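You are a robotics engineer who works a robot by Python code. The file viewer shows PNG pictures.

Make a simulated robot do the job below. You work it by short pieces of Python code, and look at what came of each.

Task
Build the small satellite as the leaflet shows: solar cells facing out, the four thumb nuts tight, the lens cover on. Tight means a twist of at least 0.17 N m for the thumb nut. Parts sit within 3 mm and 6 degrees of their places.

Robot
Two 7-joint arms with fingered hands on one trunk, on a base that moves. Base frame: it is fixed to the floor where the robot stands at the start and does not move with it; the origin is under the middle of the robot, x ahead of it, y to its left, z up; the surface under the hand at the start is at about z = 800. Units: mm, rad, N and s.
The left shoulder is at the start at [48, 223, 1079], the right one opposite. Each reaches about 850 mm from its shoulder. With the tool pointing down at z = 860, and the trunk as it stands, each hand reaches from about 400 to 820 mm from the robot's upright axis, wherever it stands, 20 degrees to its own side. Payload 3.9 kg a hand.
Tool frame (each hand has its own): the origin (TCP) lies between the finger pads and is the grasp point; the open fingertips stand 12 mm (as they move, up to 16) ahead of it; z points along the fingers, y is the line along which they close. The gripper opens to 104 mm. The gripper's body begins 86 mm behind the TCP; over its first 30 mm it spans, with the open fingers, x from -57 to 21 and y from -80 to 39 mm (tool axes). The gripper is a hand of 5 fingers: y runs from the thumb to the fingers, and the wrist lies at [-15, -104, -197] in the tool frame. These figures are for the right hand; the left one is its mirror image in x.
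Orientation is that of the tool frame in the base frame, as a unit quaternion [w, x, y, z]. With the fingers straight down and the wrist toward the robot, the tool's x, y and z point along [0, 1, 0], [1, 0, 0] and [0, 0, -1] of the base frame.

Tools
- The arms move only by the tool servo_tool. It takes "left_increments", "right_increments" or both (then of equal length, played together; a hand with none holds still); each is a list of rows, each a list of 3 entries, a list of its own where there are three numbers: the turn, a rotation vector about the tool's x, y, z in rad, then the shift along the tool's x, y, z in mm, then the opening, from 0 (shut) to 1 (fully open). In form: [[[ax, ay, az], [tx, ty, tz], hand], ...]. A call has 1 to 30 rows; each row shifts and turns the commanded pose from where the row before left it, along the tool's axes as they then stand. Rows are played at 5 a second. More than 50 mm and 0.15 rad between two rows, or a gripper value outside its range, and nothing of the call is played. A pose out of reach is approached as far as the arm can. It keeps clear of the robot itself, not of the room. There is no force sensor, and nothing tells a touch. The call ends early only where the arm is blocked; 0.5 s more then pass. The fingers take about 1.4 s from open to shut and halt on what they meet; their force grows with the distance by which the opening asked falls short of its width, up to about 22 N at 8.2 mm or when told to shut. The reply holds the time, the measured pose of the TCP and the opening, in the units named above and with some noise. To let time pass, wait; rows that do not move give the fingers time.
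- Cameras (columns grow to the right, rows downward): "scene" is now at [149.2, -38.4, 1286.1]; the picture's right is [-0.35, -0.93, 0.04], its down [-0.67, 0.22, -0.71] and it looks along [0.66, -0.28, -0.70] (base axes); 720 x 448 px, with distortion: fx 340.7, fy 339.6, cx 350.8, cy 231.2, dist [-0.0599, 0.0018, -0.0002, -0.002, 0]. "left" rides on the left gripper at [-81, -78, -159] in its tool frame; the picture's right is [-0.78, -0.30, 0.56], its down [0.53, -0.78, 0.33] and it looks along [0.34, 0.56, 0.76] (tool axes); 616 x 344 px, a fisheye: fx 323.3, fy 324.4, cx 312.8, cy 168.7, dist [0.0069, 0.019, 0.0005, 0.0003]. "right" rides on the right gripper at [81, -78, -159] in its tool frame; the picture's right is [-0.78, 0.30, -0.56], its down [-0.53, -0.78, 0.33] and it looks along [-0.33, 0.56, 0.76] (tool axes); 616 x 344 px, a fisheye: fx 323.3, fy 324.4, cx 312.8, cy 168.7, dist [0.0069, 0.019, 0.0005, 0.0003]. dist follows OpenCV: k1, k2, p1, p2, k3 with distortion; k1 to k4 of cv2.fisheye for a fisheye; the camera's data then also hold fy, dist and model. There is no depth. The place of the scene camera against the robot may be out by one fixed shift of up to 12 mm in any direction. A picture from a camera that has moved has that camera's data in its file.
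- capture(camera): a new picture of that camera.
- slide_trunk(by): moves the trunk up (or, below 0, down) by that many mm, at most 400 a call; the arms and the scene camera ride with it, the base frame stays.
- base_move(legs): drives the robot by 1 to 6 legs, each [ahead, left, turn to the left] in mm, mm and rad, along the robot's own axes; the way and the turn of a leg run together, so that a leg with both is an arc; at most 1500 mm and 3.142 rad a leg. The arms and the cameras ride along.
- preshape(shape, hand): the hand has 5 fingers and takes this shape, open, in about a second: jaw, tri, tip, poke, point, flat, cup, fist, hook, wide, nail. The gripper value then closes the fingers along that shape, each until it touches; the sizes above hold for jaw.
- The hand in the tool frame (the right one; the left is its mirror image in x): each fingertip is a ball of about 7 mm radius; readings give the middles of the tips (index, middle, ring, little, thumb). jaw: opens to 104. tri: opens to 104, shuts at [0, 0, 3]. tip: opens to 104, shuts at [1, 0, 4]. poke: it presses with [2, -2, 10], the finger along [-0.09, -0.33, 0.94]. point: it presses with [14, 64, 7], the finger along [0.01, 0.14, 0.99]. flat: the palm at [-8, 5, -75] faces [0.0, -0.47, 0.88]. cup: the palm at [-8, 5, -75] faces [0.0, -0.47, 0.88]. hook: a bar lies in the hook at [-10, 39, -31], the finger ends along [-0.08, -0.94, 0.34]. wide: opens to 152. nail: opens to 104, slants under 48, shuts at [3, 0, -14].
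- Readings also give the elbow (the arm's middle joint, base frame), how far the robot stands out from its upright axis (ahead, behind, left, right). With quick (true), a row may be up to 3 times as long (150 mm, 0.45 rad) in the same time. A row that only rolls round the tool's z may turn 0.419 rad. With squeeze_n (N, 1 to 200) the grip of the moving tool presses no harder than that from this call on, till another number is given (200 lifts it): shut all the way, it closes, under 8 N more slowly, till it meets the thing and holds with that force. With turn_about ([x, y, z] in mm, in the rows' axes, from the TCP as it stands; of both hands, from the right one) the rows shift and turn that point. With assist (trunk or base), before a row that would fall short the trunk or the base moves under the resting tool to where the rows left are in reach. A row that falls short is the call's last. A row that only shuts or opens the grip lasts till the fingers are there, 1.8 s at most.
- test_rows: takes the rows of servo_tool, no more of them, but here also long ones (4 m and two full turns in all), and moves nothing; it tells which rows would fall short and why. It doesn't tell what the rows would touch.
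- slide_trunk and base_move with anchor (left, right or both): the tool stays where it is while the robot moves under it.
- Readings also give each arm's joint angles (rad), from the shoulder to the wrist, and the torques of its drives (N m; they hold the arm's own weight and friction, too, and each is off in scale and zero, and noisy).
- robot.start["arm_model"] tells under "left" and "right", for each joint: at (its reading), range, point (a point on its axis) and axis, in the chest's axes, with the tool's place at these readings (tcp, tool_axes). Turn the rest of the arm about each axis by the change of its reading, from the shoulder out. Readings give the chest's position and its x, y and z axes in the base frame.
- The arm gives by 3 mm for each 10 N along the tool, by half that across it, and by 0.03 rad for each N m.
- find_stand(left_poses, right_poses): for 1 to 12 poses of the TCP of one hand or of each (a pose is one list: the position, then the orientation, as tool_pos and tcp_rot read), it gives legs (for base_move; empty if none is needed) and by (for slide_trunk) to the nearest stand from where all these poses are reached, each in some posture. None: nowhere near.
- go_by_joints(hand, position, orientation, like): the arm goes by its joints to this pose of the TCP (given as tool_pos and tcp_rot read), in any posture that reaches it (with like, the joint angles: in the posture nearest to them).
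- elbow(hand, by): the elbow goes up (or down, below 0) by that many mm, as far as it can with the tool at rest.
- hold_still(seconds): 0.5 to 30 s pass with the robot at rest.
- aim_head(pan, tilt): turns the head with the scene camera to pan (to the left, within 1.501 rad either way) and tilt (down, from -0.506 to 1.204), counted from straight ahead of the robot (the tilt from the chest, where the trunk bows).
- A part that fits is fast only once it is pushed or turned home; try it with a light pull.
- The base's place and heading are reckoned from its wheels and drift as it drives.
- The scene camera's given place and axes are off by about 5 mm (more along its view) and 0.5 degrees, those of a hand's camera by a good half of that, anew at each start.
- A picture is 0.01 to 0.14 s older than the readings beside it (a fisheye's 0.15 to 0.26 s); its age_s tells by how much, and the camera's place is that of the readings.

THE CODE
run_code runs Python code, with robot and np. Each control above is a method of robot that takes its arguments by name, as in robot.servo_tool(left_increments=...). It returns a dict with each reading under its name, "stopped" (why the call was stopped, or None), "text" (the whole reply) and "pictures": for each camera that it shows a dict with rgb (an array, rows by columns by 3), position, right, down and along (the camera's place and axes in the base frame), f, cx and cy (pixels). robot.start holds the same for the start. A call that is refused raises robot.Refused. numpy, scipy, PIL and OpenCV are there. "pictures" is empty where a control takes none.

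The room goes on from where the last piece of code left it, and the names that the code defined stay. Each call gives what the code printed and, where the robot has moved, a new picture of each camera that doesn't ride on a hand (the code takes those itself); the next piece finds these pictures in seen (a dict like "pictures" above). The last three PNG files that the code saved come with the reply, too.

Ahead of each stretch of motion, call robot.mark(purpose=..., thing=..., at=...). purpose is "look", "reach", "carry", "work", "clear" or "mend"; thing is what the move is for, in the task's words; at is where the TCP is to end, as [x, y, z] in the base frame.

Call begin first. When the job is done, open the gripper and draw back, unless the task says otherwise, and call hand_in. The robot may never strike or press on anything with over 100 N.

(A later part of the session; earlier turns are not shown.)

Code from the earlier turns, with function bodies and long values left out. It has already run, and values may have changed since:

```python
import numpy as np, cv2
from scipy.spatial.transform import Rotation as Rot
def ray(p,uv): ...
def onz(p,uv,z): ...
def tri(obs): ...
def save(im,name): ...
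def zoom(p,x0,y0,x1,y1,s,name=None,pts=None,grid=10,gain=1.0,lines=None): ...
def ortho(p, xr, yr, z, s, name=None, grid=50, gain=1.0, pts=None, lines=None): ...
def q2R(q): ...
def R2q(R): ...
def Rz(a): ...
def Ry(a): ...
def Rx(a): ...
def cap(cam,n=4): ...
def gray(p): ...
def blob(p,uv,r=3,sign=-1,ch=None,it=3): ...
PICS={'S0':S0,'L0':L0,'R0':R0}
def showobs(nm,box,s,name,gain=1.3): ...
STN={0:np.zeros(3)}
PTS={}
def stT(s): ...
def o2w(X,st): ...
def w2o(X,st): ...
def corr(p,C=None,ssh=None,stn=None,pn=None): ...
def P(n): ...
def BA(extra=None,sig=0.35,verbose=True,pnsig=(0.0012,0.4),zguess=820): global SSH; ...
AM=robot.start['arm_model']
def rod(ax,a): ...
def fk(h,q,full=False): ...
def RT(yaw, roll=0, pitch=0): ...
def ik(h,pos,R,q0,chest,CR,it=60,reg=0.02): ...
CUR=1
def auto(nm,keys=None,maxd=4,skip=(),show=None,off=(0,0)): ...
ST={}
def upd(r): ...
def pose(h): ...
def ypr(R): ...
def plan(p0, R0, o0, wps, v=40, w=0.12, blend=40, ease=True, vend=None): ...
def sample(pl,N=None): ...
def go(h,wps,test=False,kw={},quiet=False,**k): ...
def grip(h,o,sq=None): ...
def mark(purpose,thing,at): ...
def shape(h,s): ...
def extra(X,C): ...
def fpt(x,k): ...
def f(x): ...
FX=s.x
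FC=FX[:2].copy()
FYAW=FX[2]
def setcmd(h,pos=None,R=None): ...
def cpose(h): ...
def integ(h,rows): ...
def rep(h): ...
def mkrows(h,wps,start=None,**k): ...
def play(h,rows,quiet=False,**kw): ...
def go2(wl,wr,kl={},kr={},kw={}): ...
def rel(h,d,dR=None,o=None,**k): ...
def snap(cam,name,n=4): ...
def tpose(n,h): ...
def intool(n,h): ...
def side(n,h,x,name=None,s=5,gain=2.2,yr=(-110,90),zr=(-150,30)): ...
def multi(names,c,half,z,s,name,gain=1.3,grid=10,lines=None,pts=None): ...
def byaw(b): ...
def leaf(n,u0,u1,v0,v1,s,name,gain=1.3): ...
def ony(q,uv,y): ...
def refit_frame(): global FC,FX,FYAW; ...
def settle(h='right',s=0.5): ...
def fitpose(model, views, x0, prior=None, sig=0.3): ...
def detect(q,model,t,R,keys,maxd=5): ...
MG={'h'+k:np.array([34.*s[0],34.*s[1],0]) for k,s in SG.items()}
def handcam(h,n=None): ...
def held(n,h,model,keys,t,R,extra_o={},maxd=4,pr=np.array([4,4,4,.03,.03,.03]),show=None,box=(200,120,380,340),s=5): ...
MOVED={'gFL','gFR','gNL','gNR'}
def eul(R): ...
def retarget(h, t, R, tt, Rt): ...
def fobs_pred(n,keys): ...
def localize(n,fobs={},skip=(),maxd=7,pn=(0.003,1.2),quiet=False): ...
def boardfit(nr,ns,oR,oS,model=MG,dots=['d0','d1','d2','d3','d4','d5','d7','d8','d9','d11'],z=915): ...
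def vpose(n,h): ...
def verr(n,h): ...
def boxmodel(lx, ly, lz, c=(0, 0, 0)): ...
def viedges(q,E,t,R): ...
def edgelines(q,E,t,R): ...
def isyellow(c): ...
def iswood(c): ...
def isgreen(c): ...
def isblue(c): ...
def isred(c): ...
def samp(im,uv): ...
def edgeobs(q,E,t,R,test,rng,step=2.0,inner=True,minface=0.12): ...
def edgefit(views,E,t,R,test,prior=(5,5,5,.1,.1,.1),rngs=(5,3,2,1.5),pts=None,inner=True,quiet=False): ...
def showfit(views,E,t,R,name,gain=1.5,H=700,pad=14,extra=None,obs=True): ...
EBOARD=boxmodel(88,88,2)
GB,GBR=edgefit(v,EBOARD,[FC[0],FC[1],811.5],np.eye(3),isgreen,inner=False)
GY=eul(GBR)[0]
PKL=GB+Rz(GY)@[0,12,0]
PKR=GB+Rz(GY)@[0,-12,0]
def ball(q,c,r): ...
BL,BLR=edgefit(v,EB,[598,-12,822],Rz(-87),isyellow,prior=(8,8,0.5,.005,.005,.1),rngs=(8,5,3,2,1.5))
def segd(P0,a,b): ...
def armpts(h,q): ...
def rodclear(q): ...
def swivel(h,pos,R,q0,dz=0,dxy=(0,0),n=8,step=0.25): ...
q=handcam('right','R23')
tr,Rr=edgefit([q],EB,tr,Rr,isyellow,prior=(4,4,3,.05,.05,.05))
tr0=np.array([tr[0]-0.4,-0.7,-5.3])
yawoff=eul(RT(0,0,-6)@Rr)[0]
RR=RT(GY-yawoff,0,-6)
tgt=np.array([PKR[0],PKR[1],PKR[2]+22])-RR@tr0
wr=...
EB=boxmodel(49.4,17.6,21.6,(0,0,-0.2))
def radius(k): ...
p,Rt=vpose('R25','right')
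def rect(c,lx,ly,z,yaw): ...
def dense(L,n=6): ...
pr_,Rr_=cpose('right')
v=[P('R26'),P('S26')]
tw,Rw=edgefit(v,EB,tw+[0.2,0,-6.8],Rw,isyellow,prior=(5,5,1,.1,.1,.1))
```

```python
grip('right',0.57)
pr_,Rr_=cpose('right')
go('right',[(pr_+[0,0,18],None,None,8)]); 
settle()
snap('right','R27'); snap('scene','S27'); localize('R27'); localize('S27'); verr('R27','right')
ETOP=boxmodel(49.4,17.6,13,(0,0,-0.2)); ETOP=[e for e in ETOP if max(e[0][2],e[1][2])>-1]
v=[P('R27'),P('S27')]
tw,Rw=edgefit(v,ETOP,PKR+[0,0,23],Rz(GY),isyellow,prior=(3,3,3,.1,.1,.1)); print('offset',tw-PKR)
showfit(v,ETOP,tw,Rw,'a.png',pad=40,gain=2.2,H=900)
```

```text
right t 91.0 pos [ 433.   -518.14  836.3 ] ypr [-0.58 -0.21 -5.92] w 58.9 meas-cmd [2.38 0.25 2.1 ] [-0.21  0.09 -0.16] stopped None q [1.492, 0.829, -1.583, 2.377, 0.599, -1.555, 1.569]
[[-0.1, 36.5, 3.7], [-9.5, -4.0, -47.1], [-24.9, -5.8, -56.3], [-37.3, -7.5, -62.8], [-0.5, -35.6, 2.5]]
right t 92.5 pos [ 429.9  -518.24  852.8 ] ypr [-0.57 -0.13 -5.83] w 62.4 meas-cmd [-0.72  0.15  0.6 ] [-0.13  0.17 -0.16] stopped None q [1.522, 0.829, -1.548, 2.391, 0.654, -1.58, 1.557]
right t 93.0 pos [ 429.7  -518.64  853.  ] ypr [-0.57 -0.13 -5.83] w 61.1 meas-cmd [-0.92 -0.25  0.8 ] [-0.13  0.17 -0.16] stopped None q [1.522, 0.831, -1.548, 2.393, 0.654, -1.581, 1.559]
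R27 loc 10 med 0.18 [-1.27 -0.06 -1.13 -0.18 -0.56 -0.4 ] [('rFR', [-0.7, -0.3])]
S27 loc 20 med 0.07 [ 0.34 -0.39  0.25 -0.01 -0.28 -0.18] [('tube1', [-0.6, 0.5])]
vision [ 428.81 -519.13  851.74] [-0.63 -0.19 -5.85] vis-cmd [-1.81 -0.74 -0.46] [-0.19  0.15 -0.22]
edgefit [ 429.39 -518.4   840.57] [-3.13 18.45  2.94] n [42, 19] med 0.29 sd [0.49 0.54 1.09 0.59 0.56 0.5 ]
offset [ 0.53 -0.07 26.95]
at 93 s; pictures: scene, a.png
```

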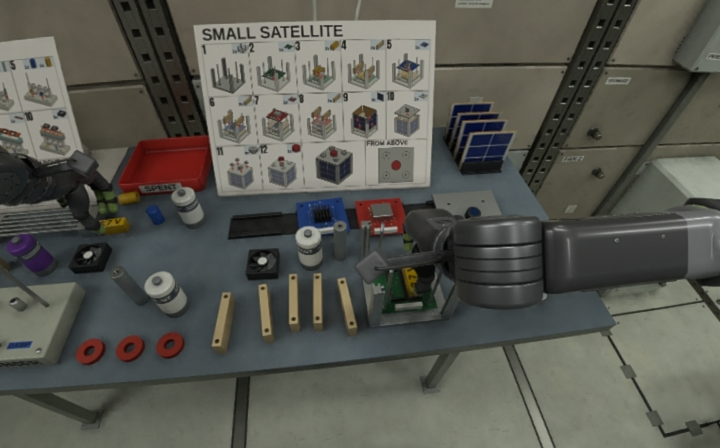

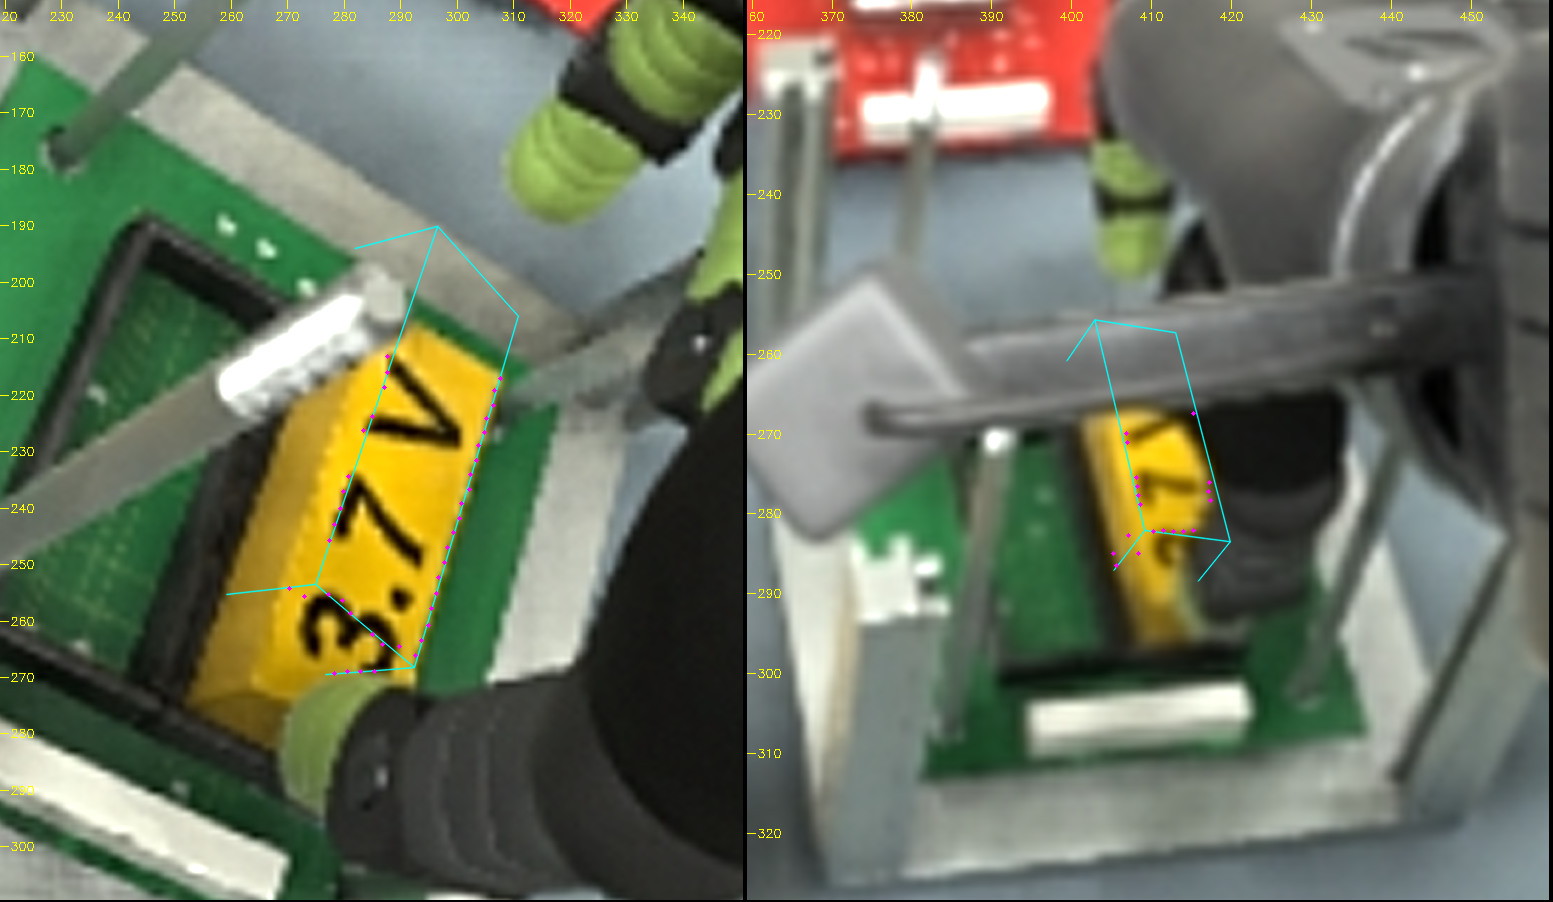

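```python
for k in list(PTS):
    if k.startswith('Gd'): MOVED.add(k)
localize('R27'); localize('S27'); v=[P('R27'),P('S27')]
GB2,GBR2=edgefit(v,EBOARD,GB+[-7,0,0],Rz(GY),isgreen,inner=False,prior=(8,8,0.3,.003,.003,.1),rngs=(8,5,3,2,1.5)); showfit(v,EBOARD,GB2,GBR2,'a.png',H=700)
GY2=eul(GBR2)[0]; PKR=GB2+Rz(GY2)@[0,-12,0]
tw,Rw=edgefit(v,ETOP,PKR+[0,0,22],Rz(GY2),isyellow,prior=(2,2,2,.03,.03,.03),rngs=(3,2,1.5)); print('offset',tw-PKR)
showfit(v,ETOP,tw,Rw,'b.png',pad=40,gain=2.2,H=800)
```

```text
R27 loc 10 med 0.19 [-1.28 -0.07 -1.14 -0.18 -0.56 -0.4 ] [('rFR', [-0.7, -0.3])]
S27 loc 20 med 0.07 [ 0.33 -0.39  0.26 -0.02 -0.28 -0.18] [('tube1', [-0.6, 0.5])]
edgefit [ 419.83 -505.88  813.7 ] [-0.5  -0.   -0.02] n [124, 39] med 0.13 sd [0.05 0.04 0.09 0.05 0.05 0.06]
edgefit [ 419.42 -517.64  837.5 ] [-0.7  -3.1  -0.23] n [52, 25] med 0.19 sd [0.31 0.25 0.56 0.89 0.37 0.19]
offset [-0.31  0.24 23.8 ]
at 93 s; pictures: a.png, b.png
```

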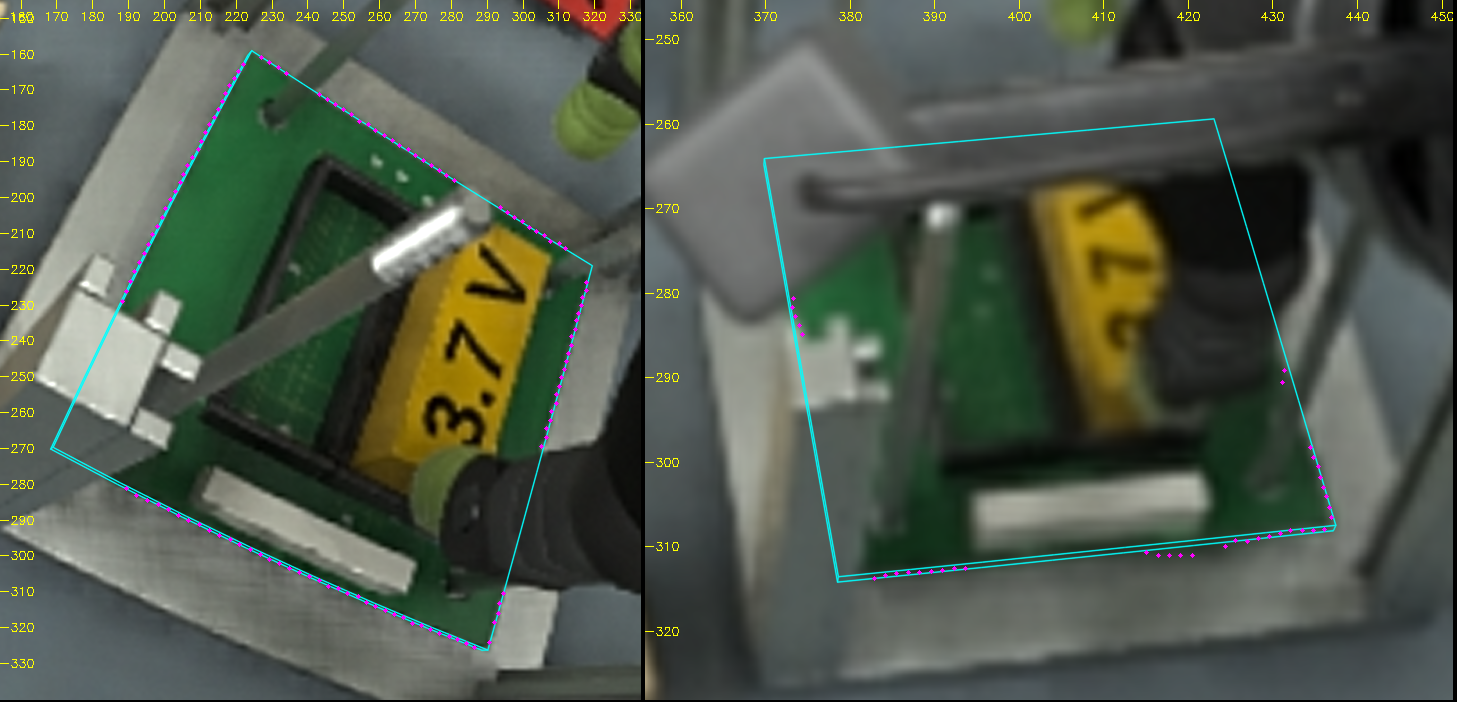

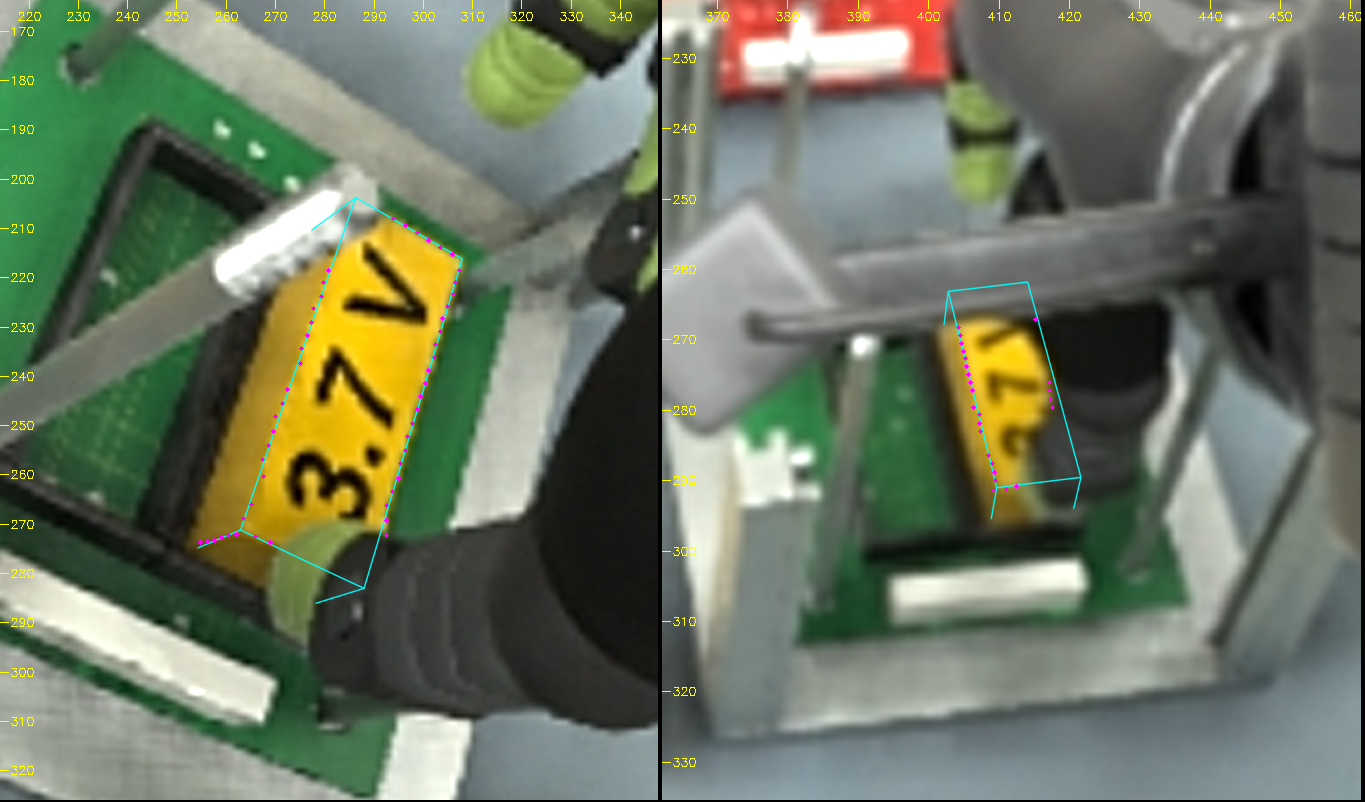

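```python
def moveframe(GBn,GYn):
    global GB,GY,FC,FYAW,PKL,PKR
    d=GYn-GY; FX[:2]=(Rz(d)@(np.r_[FX[:2],0]-GB*[1,1,0])+GBn)[:2]; FX[2]+=d
    GB=np.array([GBn[0],GBn[1],813.6]); GY=GYn; FC=FX[:2].copy(); FYAW=FX[2]
    PKL=GB+Rz(GY)@[0,12,0]; PKR=GB+Rz(GY)@[0,-12,0]; print('frame now',FC,FYAW)
moveframe(GB2,GY2)
mark('work','right battery',[PKR[0],PKR[1],846])
pr_,Rr_=cpose('right'); e=np.array([-1.4,-0.5,-0.4])
top=np.array([PKR[0]+0.5,PKR[1],854])-e
go('right',[(top,None,0.0,4)],ease=False); 
t0=ST['right_joint torques']; print(t0,ST['right_fingertips'])
go('right',[(top+[0,0,-12],None,0.0,3)]); print(ST['right_joint torques'],ST['right_fingertips'])
snap('right','R28'); localize('R28'); verr('R28','right')
mark('clear','right battery',[PKR[0],PKR[1],960])
go('right',[(top+[0,0,100],None,0.0,25)]); settle()
snap('right','R29'); snap('scene','S29'); localize('R29'); localize('S29'); v=[P('R29'),P('S29')]
GB2,GBR2=edgefit(v,EBOARD,GB,Rz(GY),isgreen,inner=False,prior=(8,8,0.3,.003,.003,.1)); moveframe(GB2,eul(GBR2)[0])
tw,Rw=edgefit(v,ETOP,PKR+[0,0,22],Rz(GY),isyellow,prior=(2,2,2,.03,.03,.03),rngs=(3,2,1.5)); print('offset',tw-PKR)
showfit(v,ETOP,tw,Rw,'b.png',pad=40,gain=2.2,H=800)
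```

```text
frame now [ 419.53 -506.68] -0.26712285919498324
right t 94.5 pos [ 421.5  -518.04  853.7 ] ypr [-0.57 -0.13 -5.83] w 20.7 meas-cmd [-0.13 -0.66 -0.7 ] [-0.13  0.17 -0.16] stopped None q [1.522, 0.829, -1.545, 2.419, 0.658, -1.604, 1.573]
[12.44, 0.32, 6.03, 1.44, -0.76, 0.03, 0.1] [[-0.3, 17.6, 3.8], [-9.3, -3.9, -46.6], [-25.5, -6.9, -54.9], [-36.9, -8.0, -60.5], [-0.6, -18.8, 4.0]]
right t 96.5 pos [ 420.6  -516.94  850.4 ] ypr [-0.32  0.1  -6.08] w 0.4 meas-cmd [-1.03  0.44  8.  ] [ 0.1  -0.08  0.1 ] stopped None q [1.524, 0.827, -1.569, 2.416, 0.639, -1.588, 1.585]
[8.44, -0.29, 2.66, -0.06, 0.08, -0.01, -0.03] [[1.8, 2.8, 3.5], [-8.4, -2.3, -54.8], [-25.7, -6.3, -61.8], [-37.1, -5.3, -67.6], [-0.7, -6.1, 3.2]]
R28 loc 11 med 0.09 [-0.61 -0.7  -0.96 -0.29 -0.39 -0.51] [('bFR', [-1.6, -0.5])]
vision [ 420.08 -516.63  849.65] [-0.44  0.03 -6.  ] vis-cmd [-1.55  0.75  7.25] [ 0.03 -0.   -0.02]
right t 99.2 pos [ 421.5  -518.74  955.  ] ypr [-0.33 -0.06 -5.92] w 0.4 meas-cmd [-0.13 -1.36  0.6 ] [-0.06  0.08  0.09] stopped None q [1.758, 0.819, -1.363, 2.409, 1.021, -1.702, 1.51]
right t 99.7 pos [ 421.6  -518.74  954.9 ] ypr [-0.33 -0.06 -5.92] w 0.4 meas-cmd [-0.03 -1.36  0.5 ] [-0.06  0.08  0.09] stopped None q [1.758, 0.819, -1.363, 2.41, 1.021, -1.702, 1.51]
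R29 loc 16 med 0.16 [ 1.32 -0.85  0.42 -0.28 -0.14 -0.77] []
S29 loc 24 med 0.06 [-0.02 -0.3  -0.09 -0.03 -0.02 -0.13] [('tube1', [-0.7, 0.3])]
edgefit [ 420.2  -505.82  813.47] [-0.49  0.02  0.06] n [138, 103] med 0.12 sd [0.07 0.05 0.17 0.06 0.09 0.07]
frame now [ 419.9  -506.62] -0.2584615815480984
edgefit [ 420.05 -517.99  835.83] [-0.6  -0.43 -1.1 ] n [78, 73] med 0.13 sd [0.17 0.12 0.39 0.54 0.39 0.18]
offset [-0.05 -0.17 22.23]
at 100 s; pictures: scene, b.png
```

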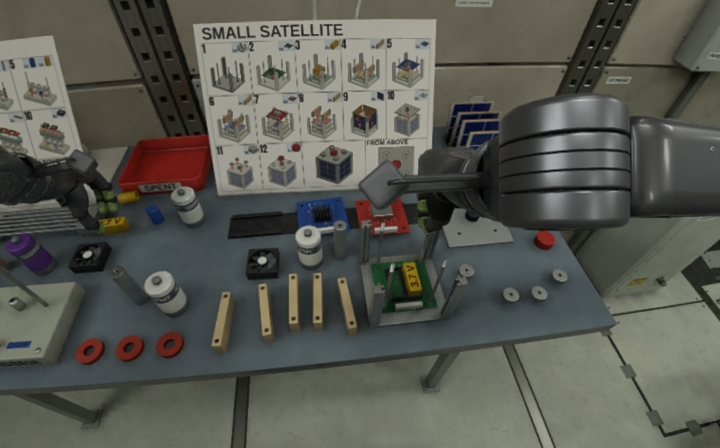

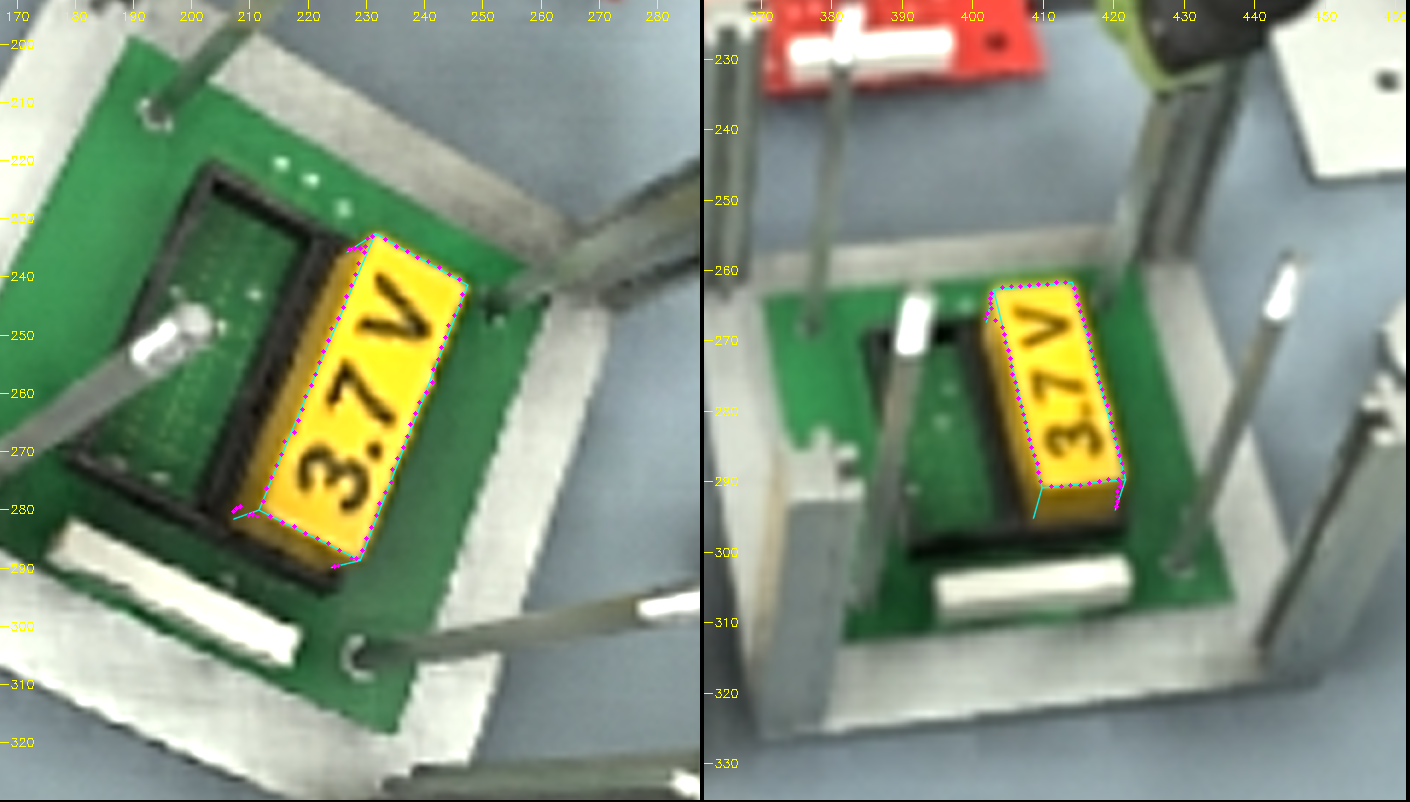

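```python
s=open('lib.py').read()
print(s if False else '')
a=snap('scene','s_c1'); b=snap('left','l_c1'); c=snap('right','r_c1')
print(len(PICS))
zoom(a,0,0,720,448,1.8,'v1.png',grid=50,gain=1.1)
zoom(b,0,0,616,344,2,'v2.png',grid=50,gain=1.5)
zoom(c,0,0,616,344,2,'v3.png',grid=50,gain=1.5)
print(ST['left_fingertips'], ST['left_tool_pos'], ST['left_joint angles'])
print(ST['text'])
```

```text
71
[[-8.6, 23.9, 4.3], [9.0, 23.4, 3.5], [25.3, -6.9, -55.1], [35.9, -8.1, -62.2], [-0.5, -25.3, 2.7]] [598.4, -10.8, 836.7] [2.018, 1.028, -2.154, 1.583, 1.251, -0.754, 0.829]
t: 99.7
left_tool_pos: [598.4, -10.8, 836.7]
left_tcp_rot: [-0.001, 0.681, 0.732, -0.001]
left_grip_width: 35.6
left_shape: tri
left_fingertips: [[-8.6, 23.9, 4.3], [9.0, 23.4, 3.5], [25.3, -6.9, -55.1], [35.9, -8.1, -62.2], [-0.5, -25.3, 2.7]]
left_joint angles: [2.018, 1.028, -2.154, 1.583, 1.251, -0.754, 0.829]
left_joint torques: [12.26, -3.89, 9.5, -0.08, -0.59, 0.81, -0.05]
left_elbow: [230.0, 113.9, 1123.3]
right_tool_pos: [422.2, -517.2, 954.9]
right_tcp_rot: [0.037, 0.708, 0.704, 0.036]
right_grip_width: 0.4
right_shape: tip
right_fingertips: [[1.8, 4.3, 4.3], [-8.0, -4.2, -56.8], [-24.9, -4.9, -63.9], [-35.8, -6.5, -69.5], [-0.7, -4.3, 2.9]]
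right_joint angles: [1.758, 0.819, -1.363, 2.41, 1.021, -1.702, 1.51]
right_joint torques: [11.67, -0.82, 5.95, -0.68, -0.83, 0.11, 0.11]
right_elbow: [285.7, -829.2, 1093.2]
trunk travel left (down, up): [-198.0, 194.0]
robot x, y, heading: [1.8, -381.1, 0.004]
stands out: [659.0, 416.0, 570.0, 517.0]
chest position: [12.4, -381.0, 1083.9]
chest axes: [[0.9907, -0.001, -0.1364], [0.0009, 1.0, -0.0007], [0.1364, 0.0006, 0.9907]]
head pan, tilt: [-0.12, 0.723]
at 100 s; pictures: v1.png, v2.png, v3.png
```

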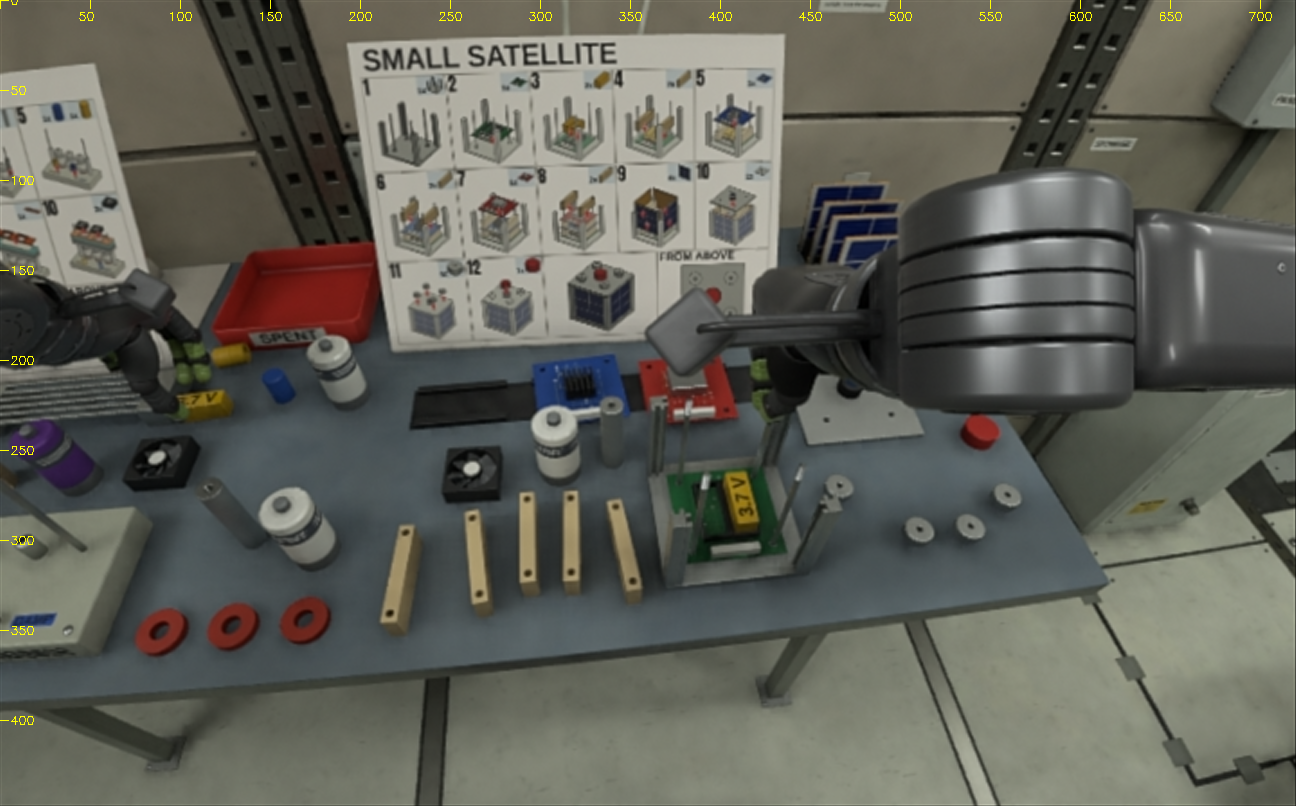

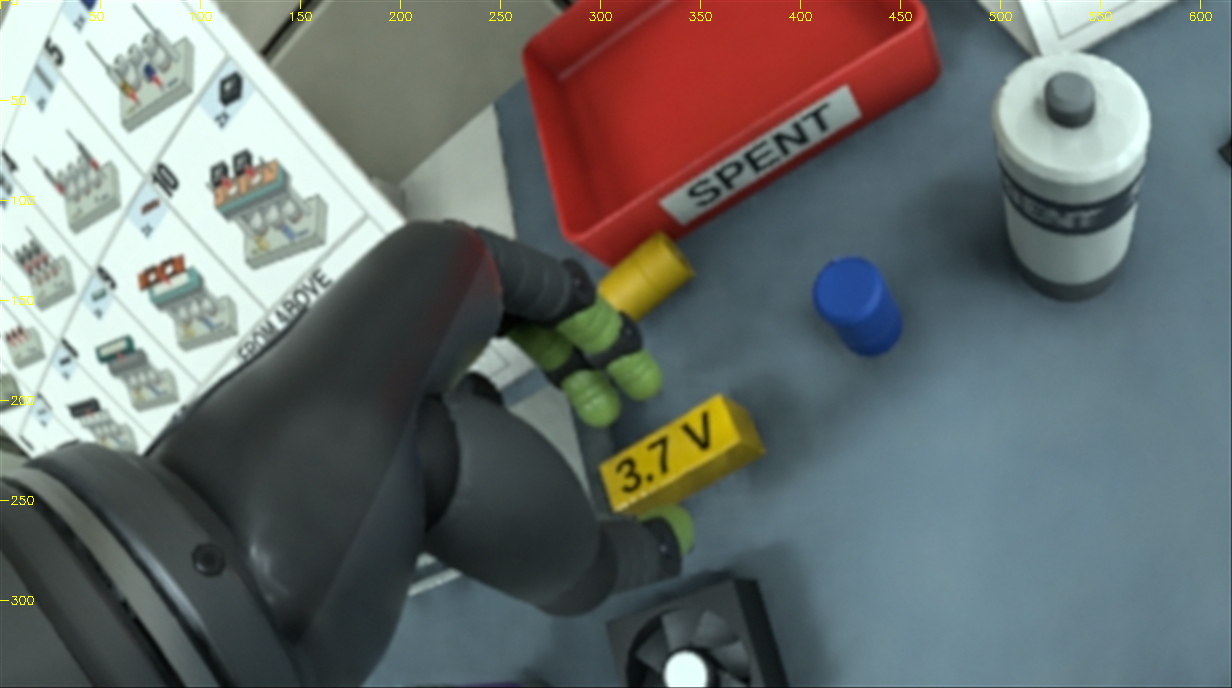

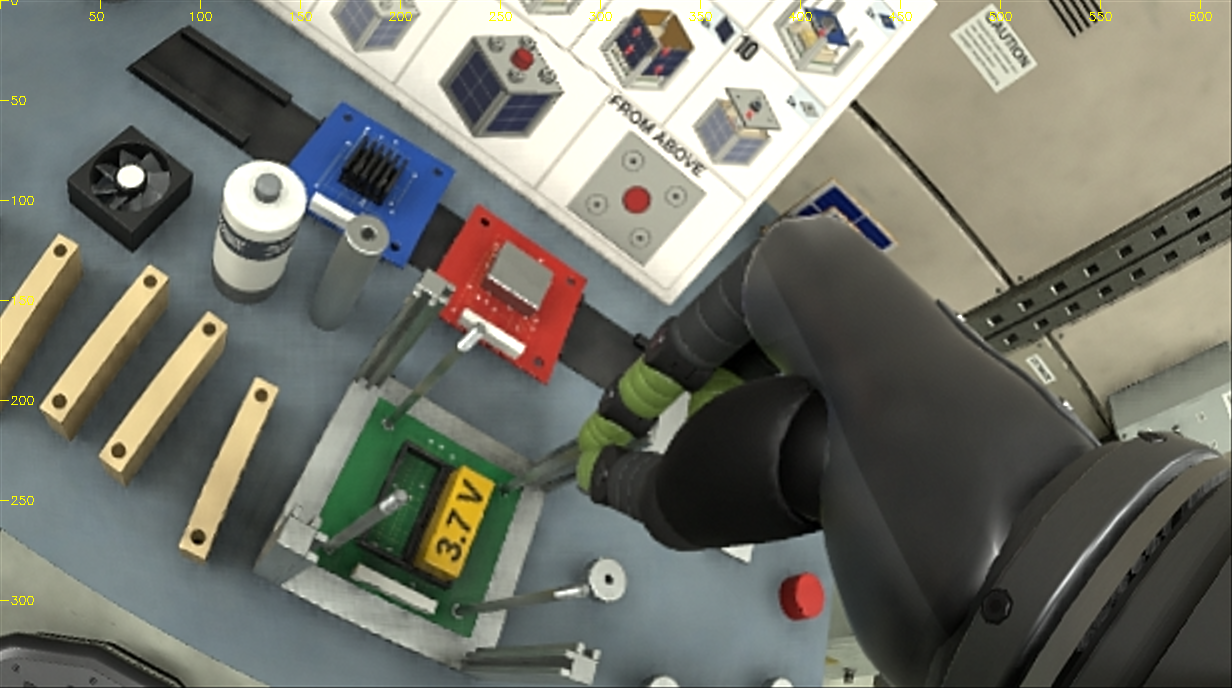

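```python
qL=np.array(ST['left_joint angles'])
print('now',rodclear(qL))
chest=np.array(ST['chest position']); CR=np.array(ST['chest axes']).T
def chk(h,poses,q=None):
    q=np.array(ST[h+'_joint angles']) if q is None else q
    chest=np.array(ST['chest position']); CR=np.array(ST['chest axes']).T
    for pos,R in poses:
        q,e,m,el=ik(h,w2o(np.array(pos,float),CUR),stT(STN[CUR])[0].T@R,q,chest,CR)
        print(np.round(pos),np.round(ypr(R)),'err %.1f marg %.2f'%(e,m),'elbow',np.round(el),'q',q,'clear',rodclear(q) if h=='left' else '')
    return q
chk('left',[((599,-13,838),RT(4.1,10)),((599,-13,836),RT(4.1,20)),((599,-14,816.5),RT(4.1,20)),((599,-14,870),RT(4.1,20)),((505,-160,850),RT(15,20)),((505,-160,816),RT(15,20)),((505,-160,880),RT(-30,0)),((505,-160,817),RT(-75,0,-6)),((420,-494,960),RT(0,0,-6)),((420,-494,840),RT(0,0,-6))])
print(armpts('left',qL))
print(BL,BLR if 'BLR' in globals() else None)
```

```text
now [49, 175]
[599 -13 838] [ 4. 10.  0.] err 0.0 marg 0.89 elbow [ 237.  115. 1059.] q [ 1.63  1.03 -1.58  1.63  0.95 -1.11  0.77] clear [45, 182]
[599 -13 836] [ 4. 20.  0.] err 0.0 marg 0.73 elbow [ 252.  102. 1041.] q [ 1.54  0.96 -1.49  1.64  0.78 -1.28  0.75] clear [47, 190]
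[599. -14. 816.] [ 4. 20.  0.] err 0.0 marg 0.73 elbow [ 251.  100. 1025.] q [ 1.45  0.95 -1.42  1.63  0.73 -1.27  0.75] clear [39, 189]
[599 -14 870] [ 4. 20.  0.] err 0.0 marg 0.65 elbow [ 253.  102. 1047.] q [ 1.56  0.96 -1.41  1.66  0.81 -1.36  0.7 ] clear [66, 193]
[ 505 -160  850] [15. 20.  0.] err 0.0 marg 0.34 elbow [ 313.   40. 1103.] q [ 1.84  0.7  -1.84  1.99  0.93 -1.66  1.46] clear [135, 226]
[ 505 -160  816] [15. 20.  0.] err 0.0 marg 0.38 elbow [ 317.   37. 1086.] q [ 1.78  0.69 -1.88  1.97  0.86 -1.63  1.5 ] clear [121, 219]
[ 505 -160  880] [-30.   0.   0.] err 0.0 marg 0.52 elbow [ 216.  128. 1065.] q [ 1.65  1.1  -1.49  1.99  1.3  -1.01  0.43] clear [111, 220]
[ 505 -160  817] [-75.   0.  -6.] err 0.0 marg 0.87 elbow [ 224.  114. 1003.] q [ 1.28  1.02 -1.21  1.64  1.91 -1.05 -0.88] clear [19, 179]
[ 420 -494  960] [-0.  0. -6.] err 0.0 marg 0.37 elbow [ 349. -186. 1209.] q [ 2.14 -0.03 -1.7   1.85  1.24 -1.56  1.91] clear [304, 449]
[ 420 -494  840] [-0.  0. -6.] err 0.0 marg 0.34 elbow [ 375. -197. 1107.] q [ 1.82 -0.07 -1.82  1.87  0.91 -1.59  2.01] clear [247, 417]
([array([  51.15, -224.84, 1074.64]), array([  51.19, -155.34, 1074.39]), array([  99.61,  -71.22, 1089.67]), array([ 229.49,  116.53, 1119.29]), array([ 321.12,   90.57, 1092.77]), array([ 494.34,   -0.54, 1029.89]), array([527.19,   1.78, 985.82])], array([598.85,  -8.27, 832.26]))
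[598.54 -13.81 822.02] [[ 0.07  1.   -0.05]
 [-1.    0.07 -0.  ]
 [ 0.    0.05  1.  ]]
at 100 s; pictures: none, as the robot has not moved
```

```python
def ikmin(h,pos,R,q0,it=40):
    chest=np.array(ST['chest position']); CR=np.array(ST['chest axes']).T
    pos=w2o(np.array(pos,float),CUR); R=stT(STN[CUR])[0].T@R
    pc=CR.T@(pos-chest); Rc=CR.T@R; rg=np.array(AM[h]['range']); q=np.array(q0,float)
    for k in range(it):
        p,Rt,J=fk(h,q,True); v=Rot.from_matrix(Rc@Rt.T).as_rotvec()
        e=np.concatenate([(pc-p)/300,v]); Jm=np.array([np.concatenate([np.cross(a,p-o)/300,a]) for o,a in J]).T
        dq=Jm.T@np.linalg.solve(Jm@Jm.T+1e-3*np.eye(6),e); m=np.abs(dq).max()
        if m>0.05: dq*=0.05/m
        q=np.clip(q+dq,rg[:,0]+0.01,rg[:,1]-0.01)
    p,Rt,J=fk(h,q,True)
    return q,np.linalg.norm(p-pc),CR@J[3][0]+chest
for roll,pitch in [(0,0),(15,0),(20,0),(25,0),(30,0),(20,5),(20,10)]:
    q,e,el=ikmin('left',(599,-14,816.5),RT(4.1,roll,pitch),qL); print(roll,pitch,q,round(e,1),np.round(el),rodclear(q))
try: print(swivel('left',np.array([599,-14,816.5]),RT(4.1,22),qL))
except Exception as ex: print(ex)
```

```text
0 0 [ 1.99  1.01 -2.16  1.58  1.21 -0.72  0.87] 0.0 [ 234.  114. 1114.] [36, 174]
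15 0 [ 2.01  0.9  -2.21  1.63  0.99 -0.92  1.01] 0.0 [ 261.   92. 1127.] [55, 203]
20 0 [ 2.01  0.86 -2.23  1.63  0.94 -0.99  1.03] 0.0 [ 270.   83. 1130.] [63, 211]
25 0 [ 2.01  0.82 -2.25  1.64  0.9  -1.06  1.06] 0.0 [ 280.   73. 1132.] [71, 219]
30 0 [ 2.01  0.77 -2.27  1.64  0.86 -1.12  1.07] 0.0 [ 290.   62. 1134.] [78, 226]
20 5 [ 2.02  0.81 -2.23  1.56  1.08 -1.02  0.95] 0.0 [ 280.   72. 1134.] [71, 216]
20 10 [ 2.01  0.77 -2.23  1.47  1.21 -1.05  0.86] 0.0 [ 290.   61. 1136.] [79, 220]
[(876, np.float64(0.43), [68, 239]), (900, np.float64(0.46), [60, 225]), (926, np.float64(0.51), [54, 214]), (952, np.float64(0.55), [49, 205]), (977, np.float64(0.6), [45, 198]), (1002, np.float64(0.65), [43, 193]), (1026, np.float64(0.71), [43, 191]), (1050, np.float64(0.76), [45, 192]), (1074, np.float64(0.75), [50, 195]), (1098, np.float64(0.56), [57, 202]), (1123, np.float64(0.38), [64, 212]), (1149, np.float64(0.2), [73, 224]), (1175, np.float64(0.03), [83, 239])]
at 100 s; pictures: none, as the robot has not moved
```

```python
tg=np.array([599.3,-14.0,816.8])
mark('mend','battery',tg)
go('left',[((599.3,-13.5,833),RT(4.1,17),0.30,20),(tg,RT(4.1,20),0.28,10)],blend=8)
settle('left')
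print(rodclear(np.array(ST['left_joint angles'])),ST['left_fingertips'],ST['left_joint torques'])
b=snap('left','l_c2'); a=snap('scene','s_c2')
zoom(b,230,110,430,300,5,'v1.png',gain=1.8)
zoom(a,40,150,180,270,7,'v2.png',gain=1.5)
```

```text
left t 101.4 pos [598.88 -12.43 815.2 ] ypr [ 4.3  20.04 -0.1 ] w 30.2 meas-cmd [-0.42  1.57 -1.6 ] [ 0.05 -0.09  0.16] stopped None q [1.967, 0.894, -2.161, 1.641, 0.915, -1.019, 1.011]
left t 101.9 pos [598.88 -12.53 815.3 ] ypr [ 4.3  20.04 -0.1 ] w 30.2 meas-cmd [-0.42  1.47 -1.5 ] [ 0.05 -0.09  0.16] stopped None q [1.967, 0.894, -2.161, 1.641, 0.916, -1.018, 1.011]
[56, 205] [[-9.1, 20.8, 4.4], [8.9, 21.5, 4.7], [25.3, -6.9, -55.1], [35.9, -8.1, -62.2], [0.4, -23.6, 3.2]] [13.51, -1.97, 8.85, -0.17, -0.9, 0.11, -0.03]
at 103 s; pictures: scene, v1.png, v2.png
```

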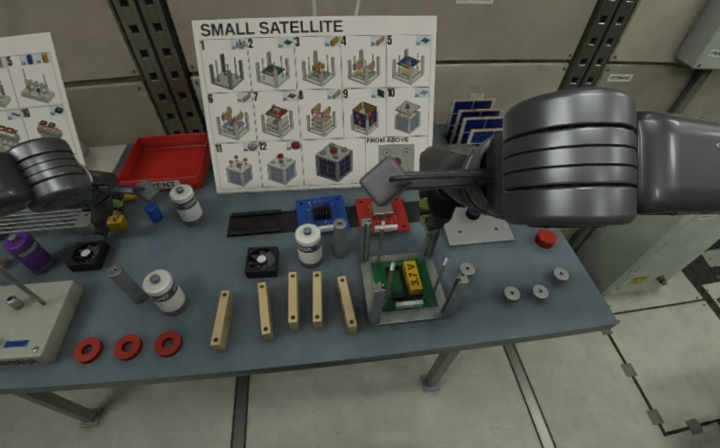

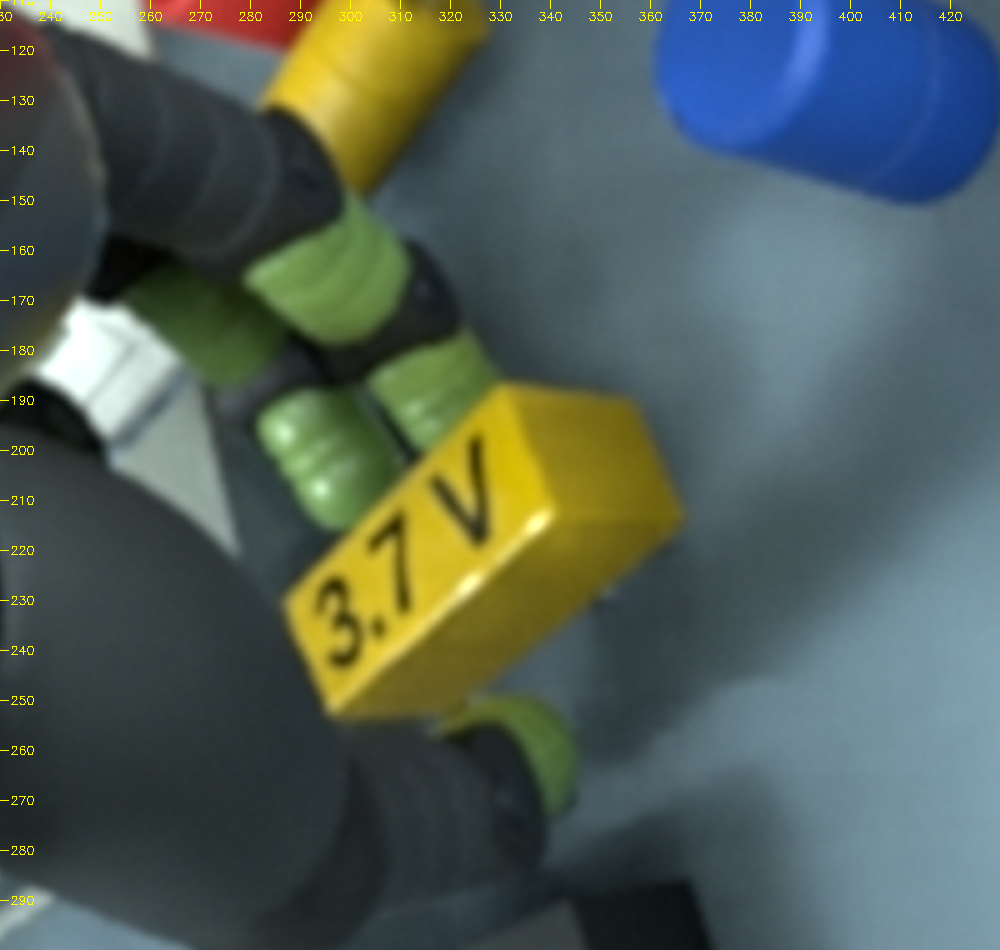

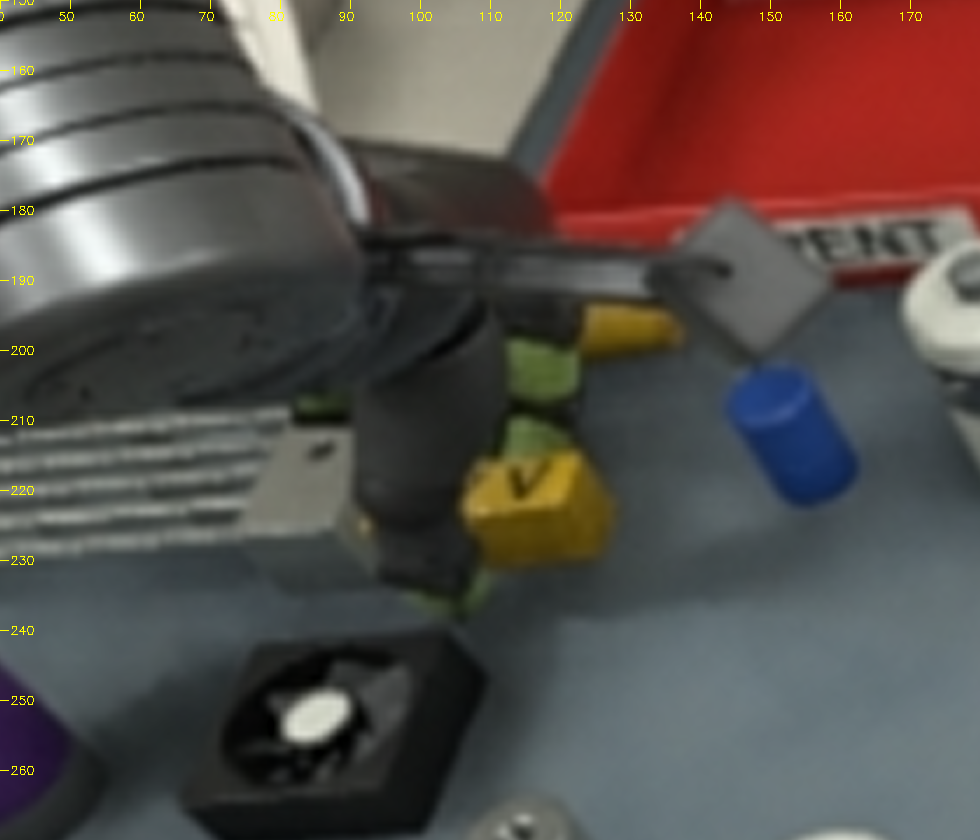

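```python
grip('left',0.08,6)
b=snap('left','l_c3')
zoom(b,230,110,430,300,5,'v1.png',gain=1.8)
```

```text
left t 104.9 pos [598.88 -12.43 815.2 ] ypr [ 4.3  20.04 -0.1 ] w 19.5 meas-cmd [-0.42  1.57 -1.6 ] [ 0.05 -0.09  0.16] stopped None q [1.967, 0.894, -2.161, 1.641, 0.916, -1.018, 1.011]
[[-7.6, 15.7, 3.1], [8.1, 14.5, 2.8], [24.5, -7.1, -60.8], [36.7, -7.2, -66.6], [-0.4, -14.5, 1.3]]
at 107 s; pictures: scene, v1.png
```

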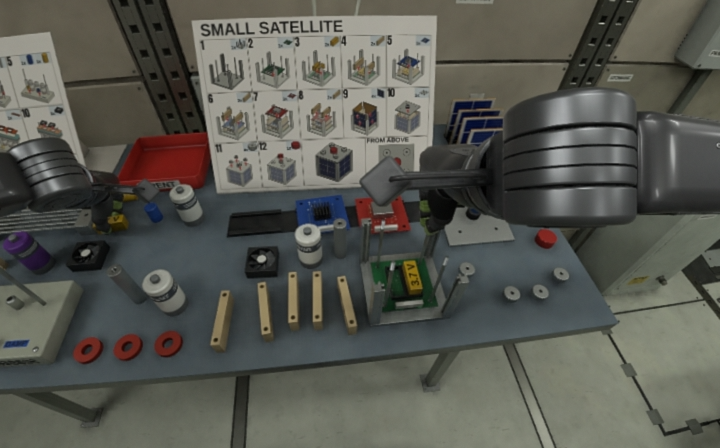

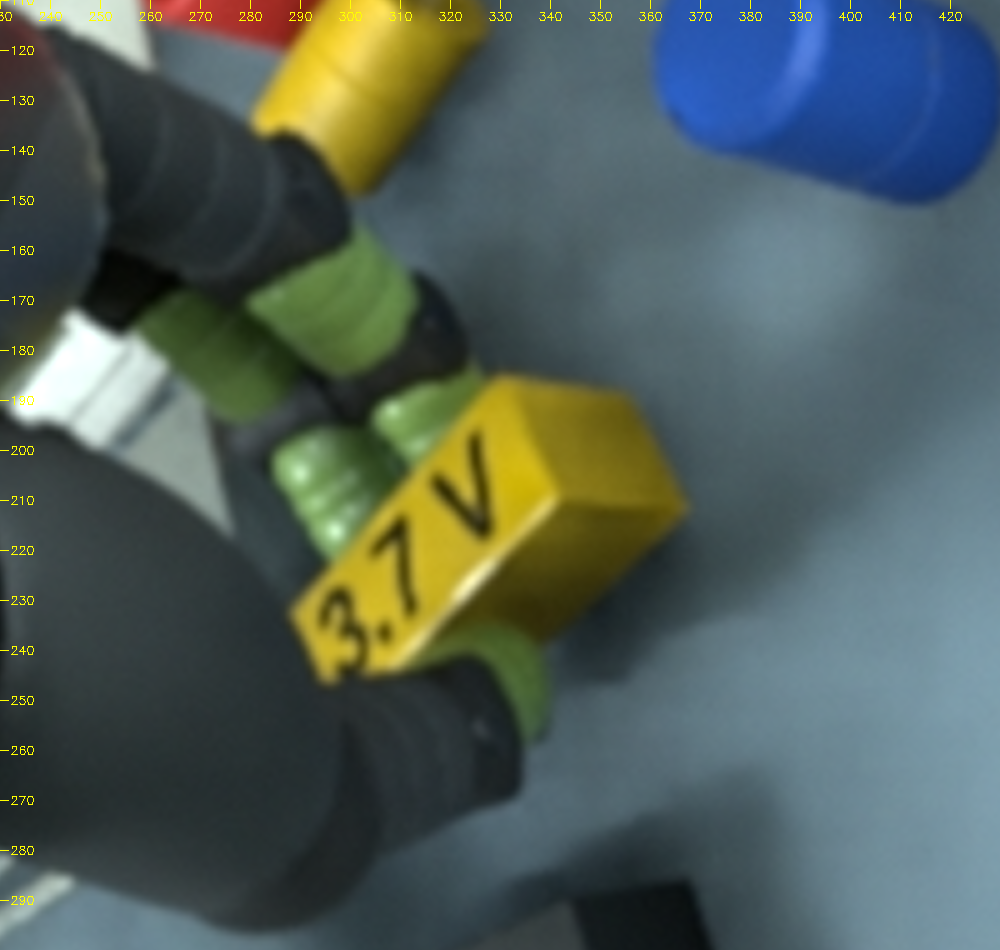

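```python
mark('mend','battery',(505,-160,817))
rel('left',(0,-4,14),v=8)
settle('left')
print(ST['left_fingertips'])
b=snap('left','l_c4')
zoom(b,230,110,430,300,5,'v1.png',gain=1.8)
```

```text
left t 108.6 pos [599.58 -17.83 830.3 ] ypr [ 4.3  20.04 -0.1 ] w 19.6 meas-cmd [ 0.28  0.17 -0.5 ] [ 0.05 -0.09  0.16] stopped None q [1.991, 0.895, -2.145, 1.653, 0.939, -1.045, 0.991]
left t 109.4 pos [599.48 -17.53 830.2 ] ypr [ 4.3  20.04 -0.1 ] w 19.6 meas-cmd [ 0.18  0.47 -0.6 ] [ 0.05 -0.09  0.16] stopped None q [1.991, 0.895, -2.147, 1.653, 0.939, -1.045, 0.991]
[[-7.6, 15.7, 3.1], [8.1, 14.5, 2.8], [25.0, -3.6, -65.8], [36.5, -6.0, -71.7], [-0.4, -14.5, 1.3]]
at 112 s; pictures: scene, v1.png
```

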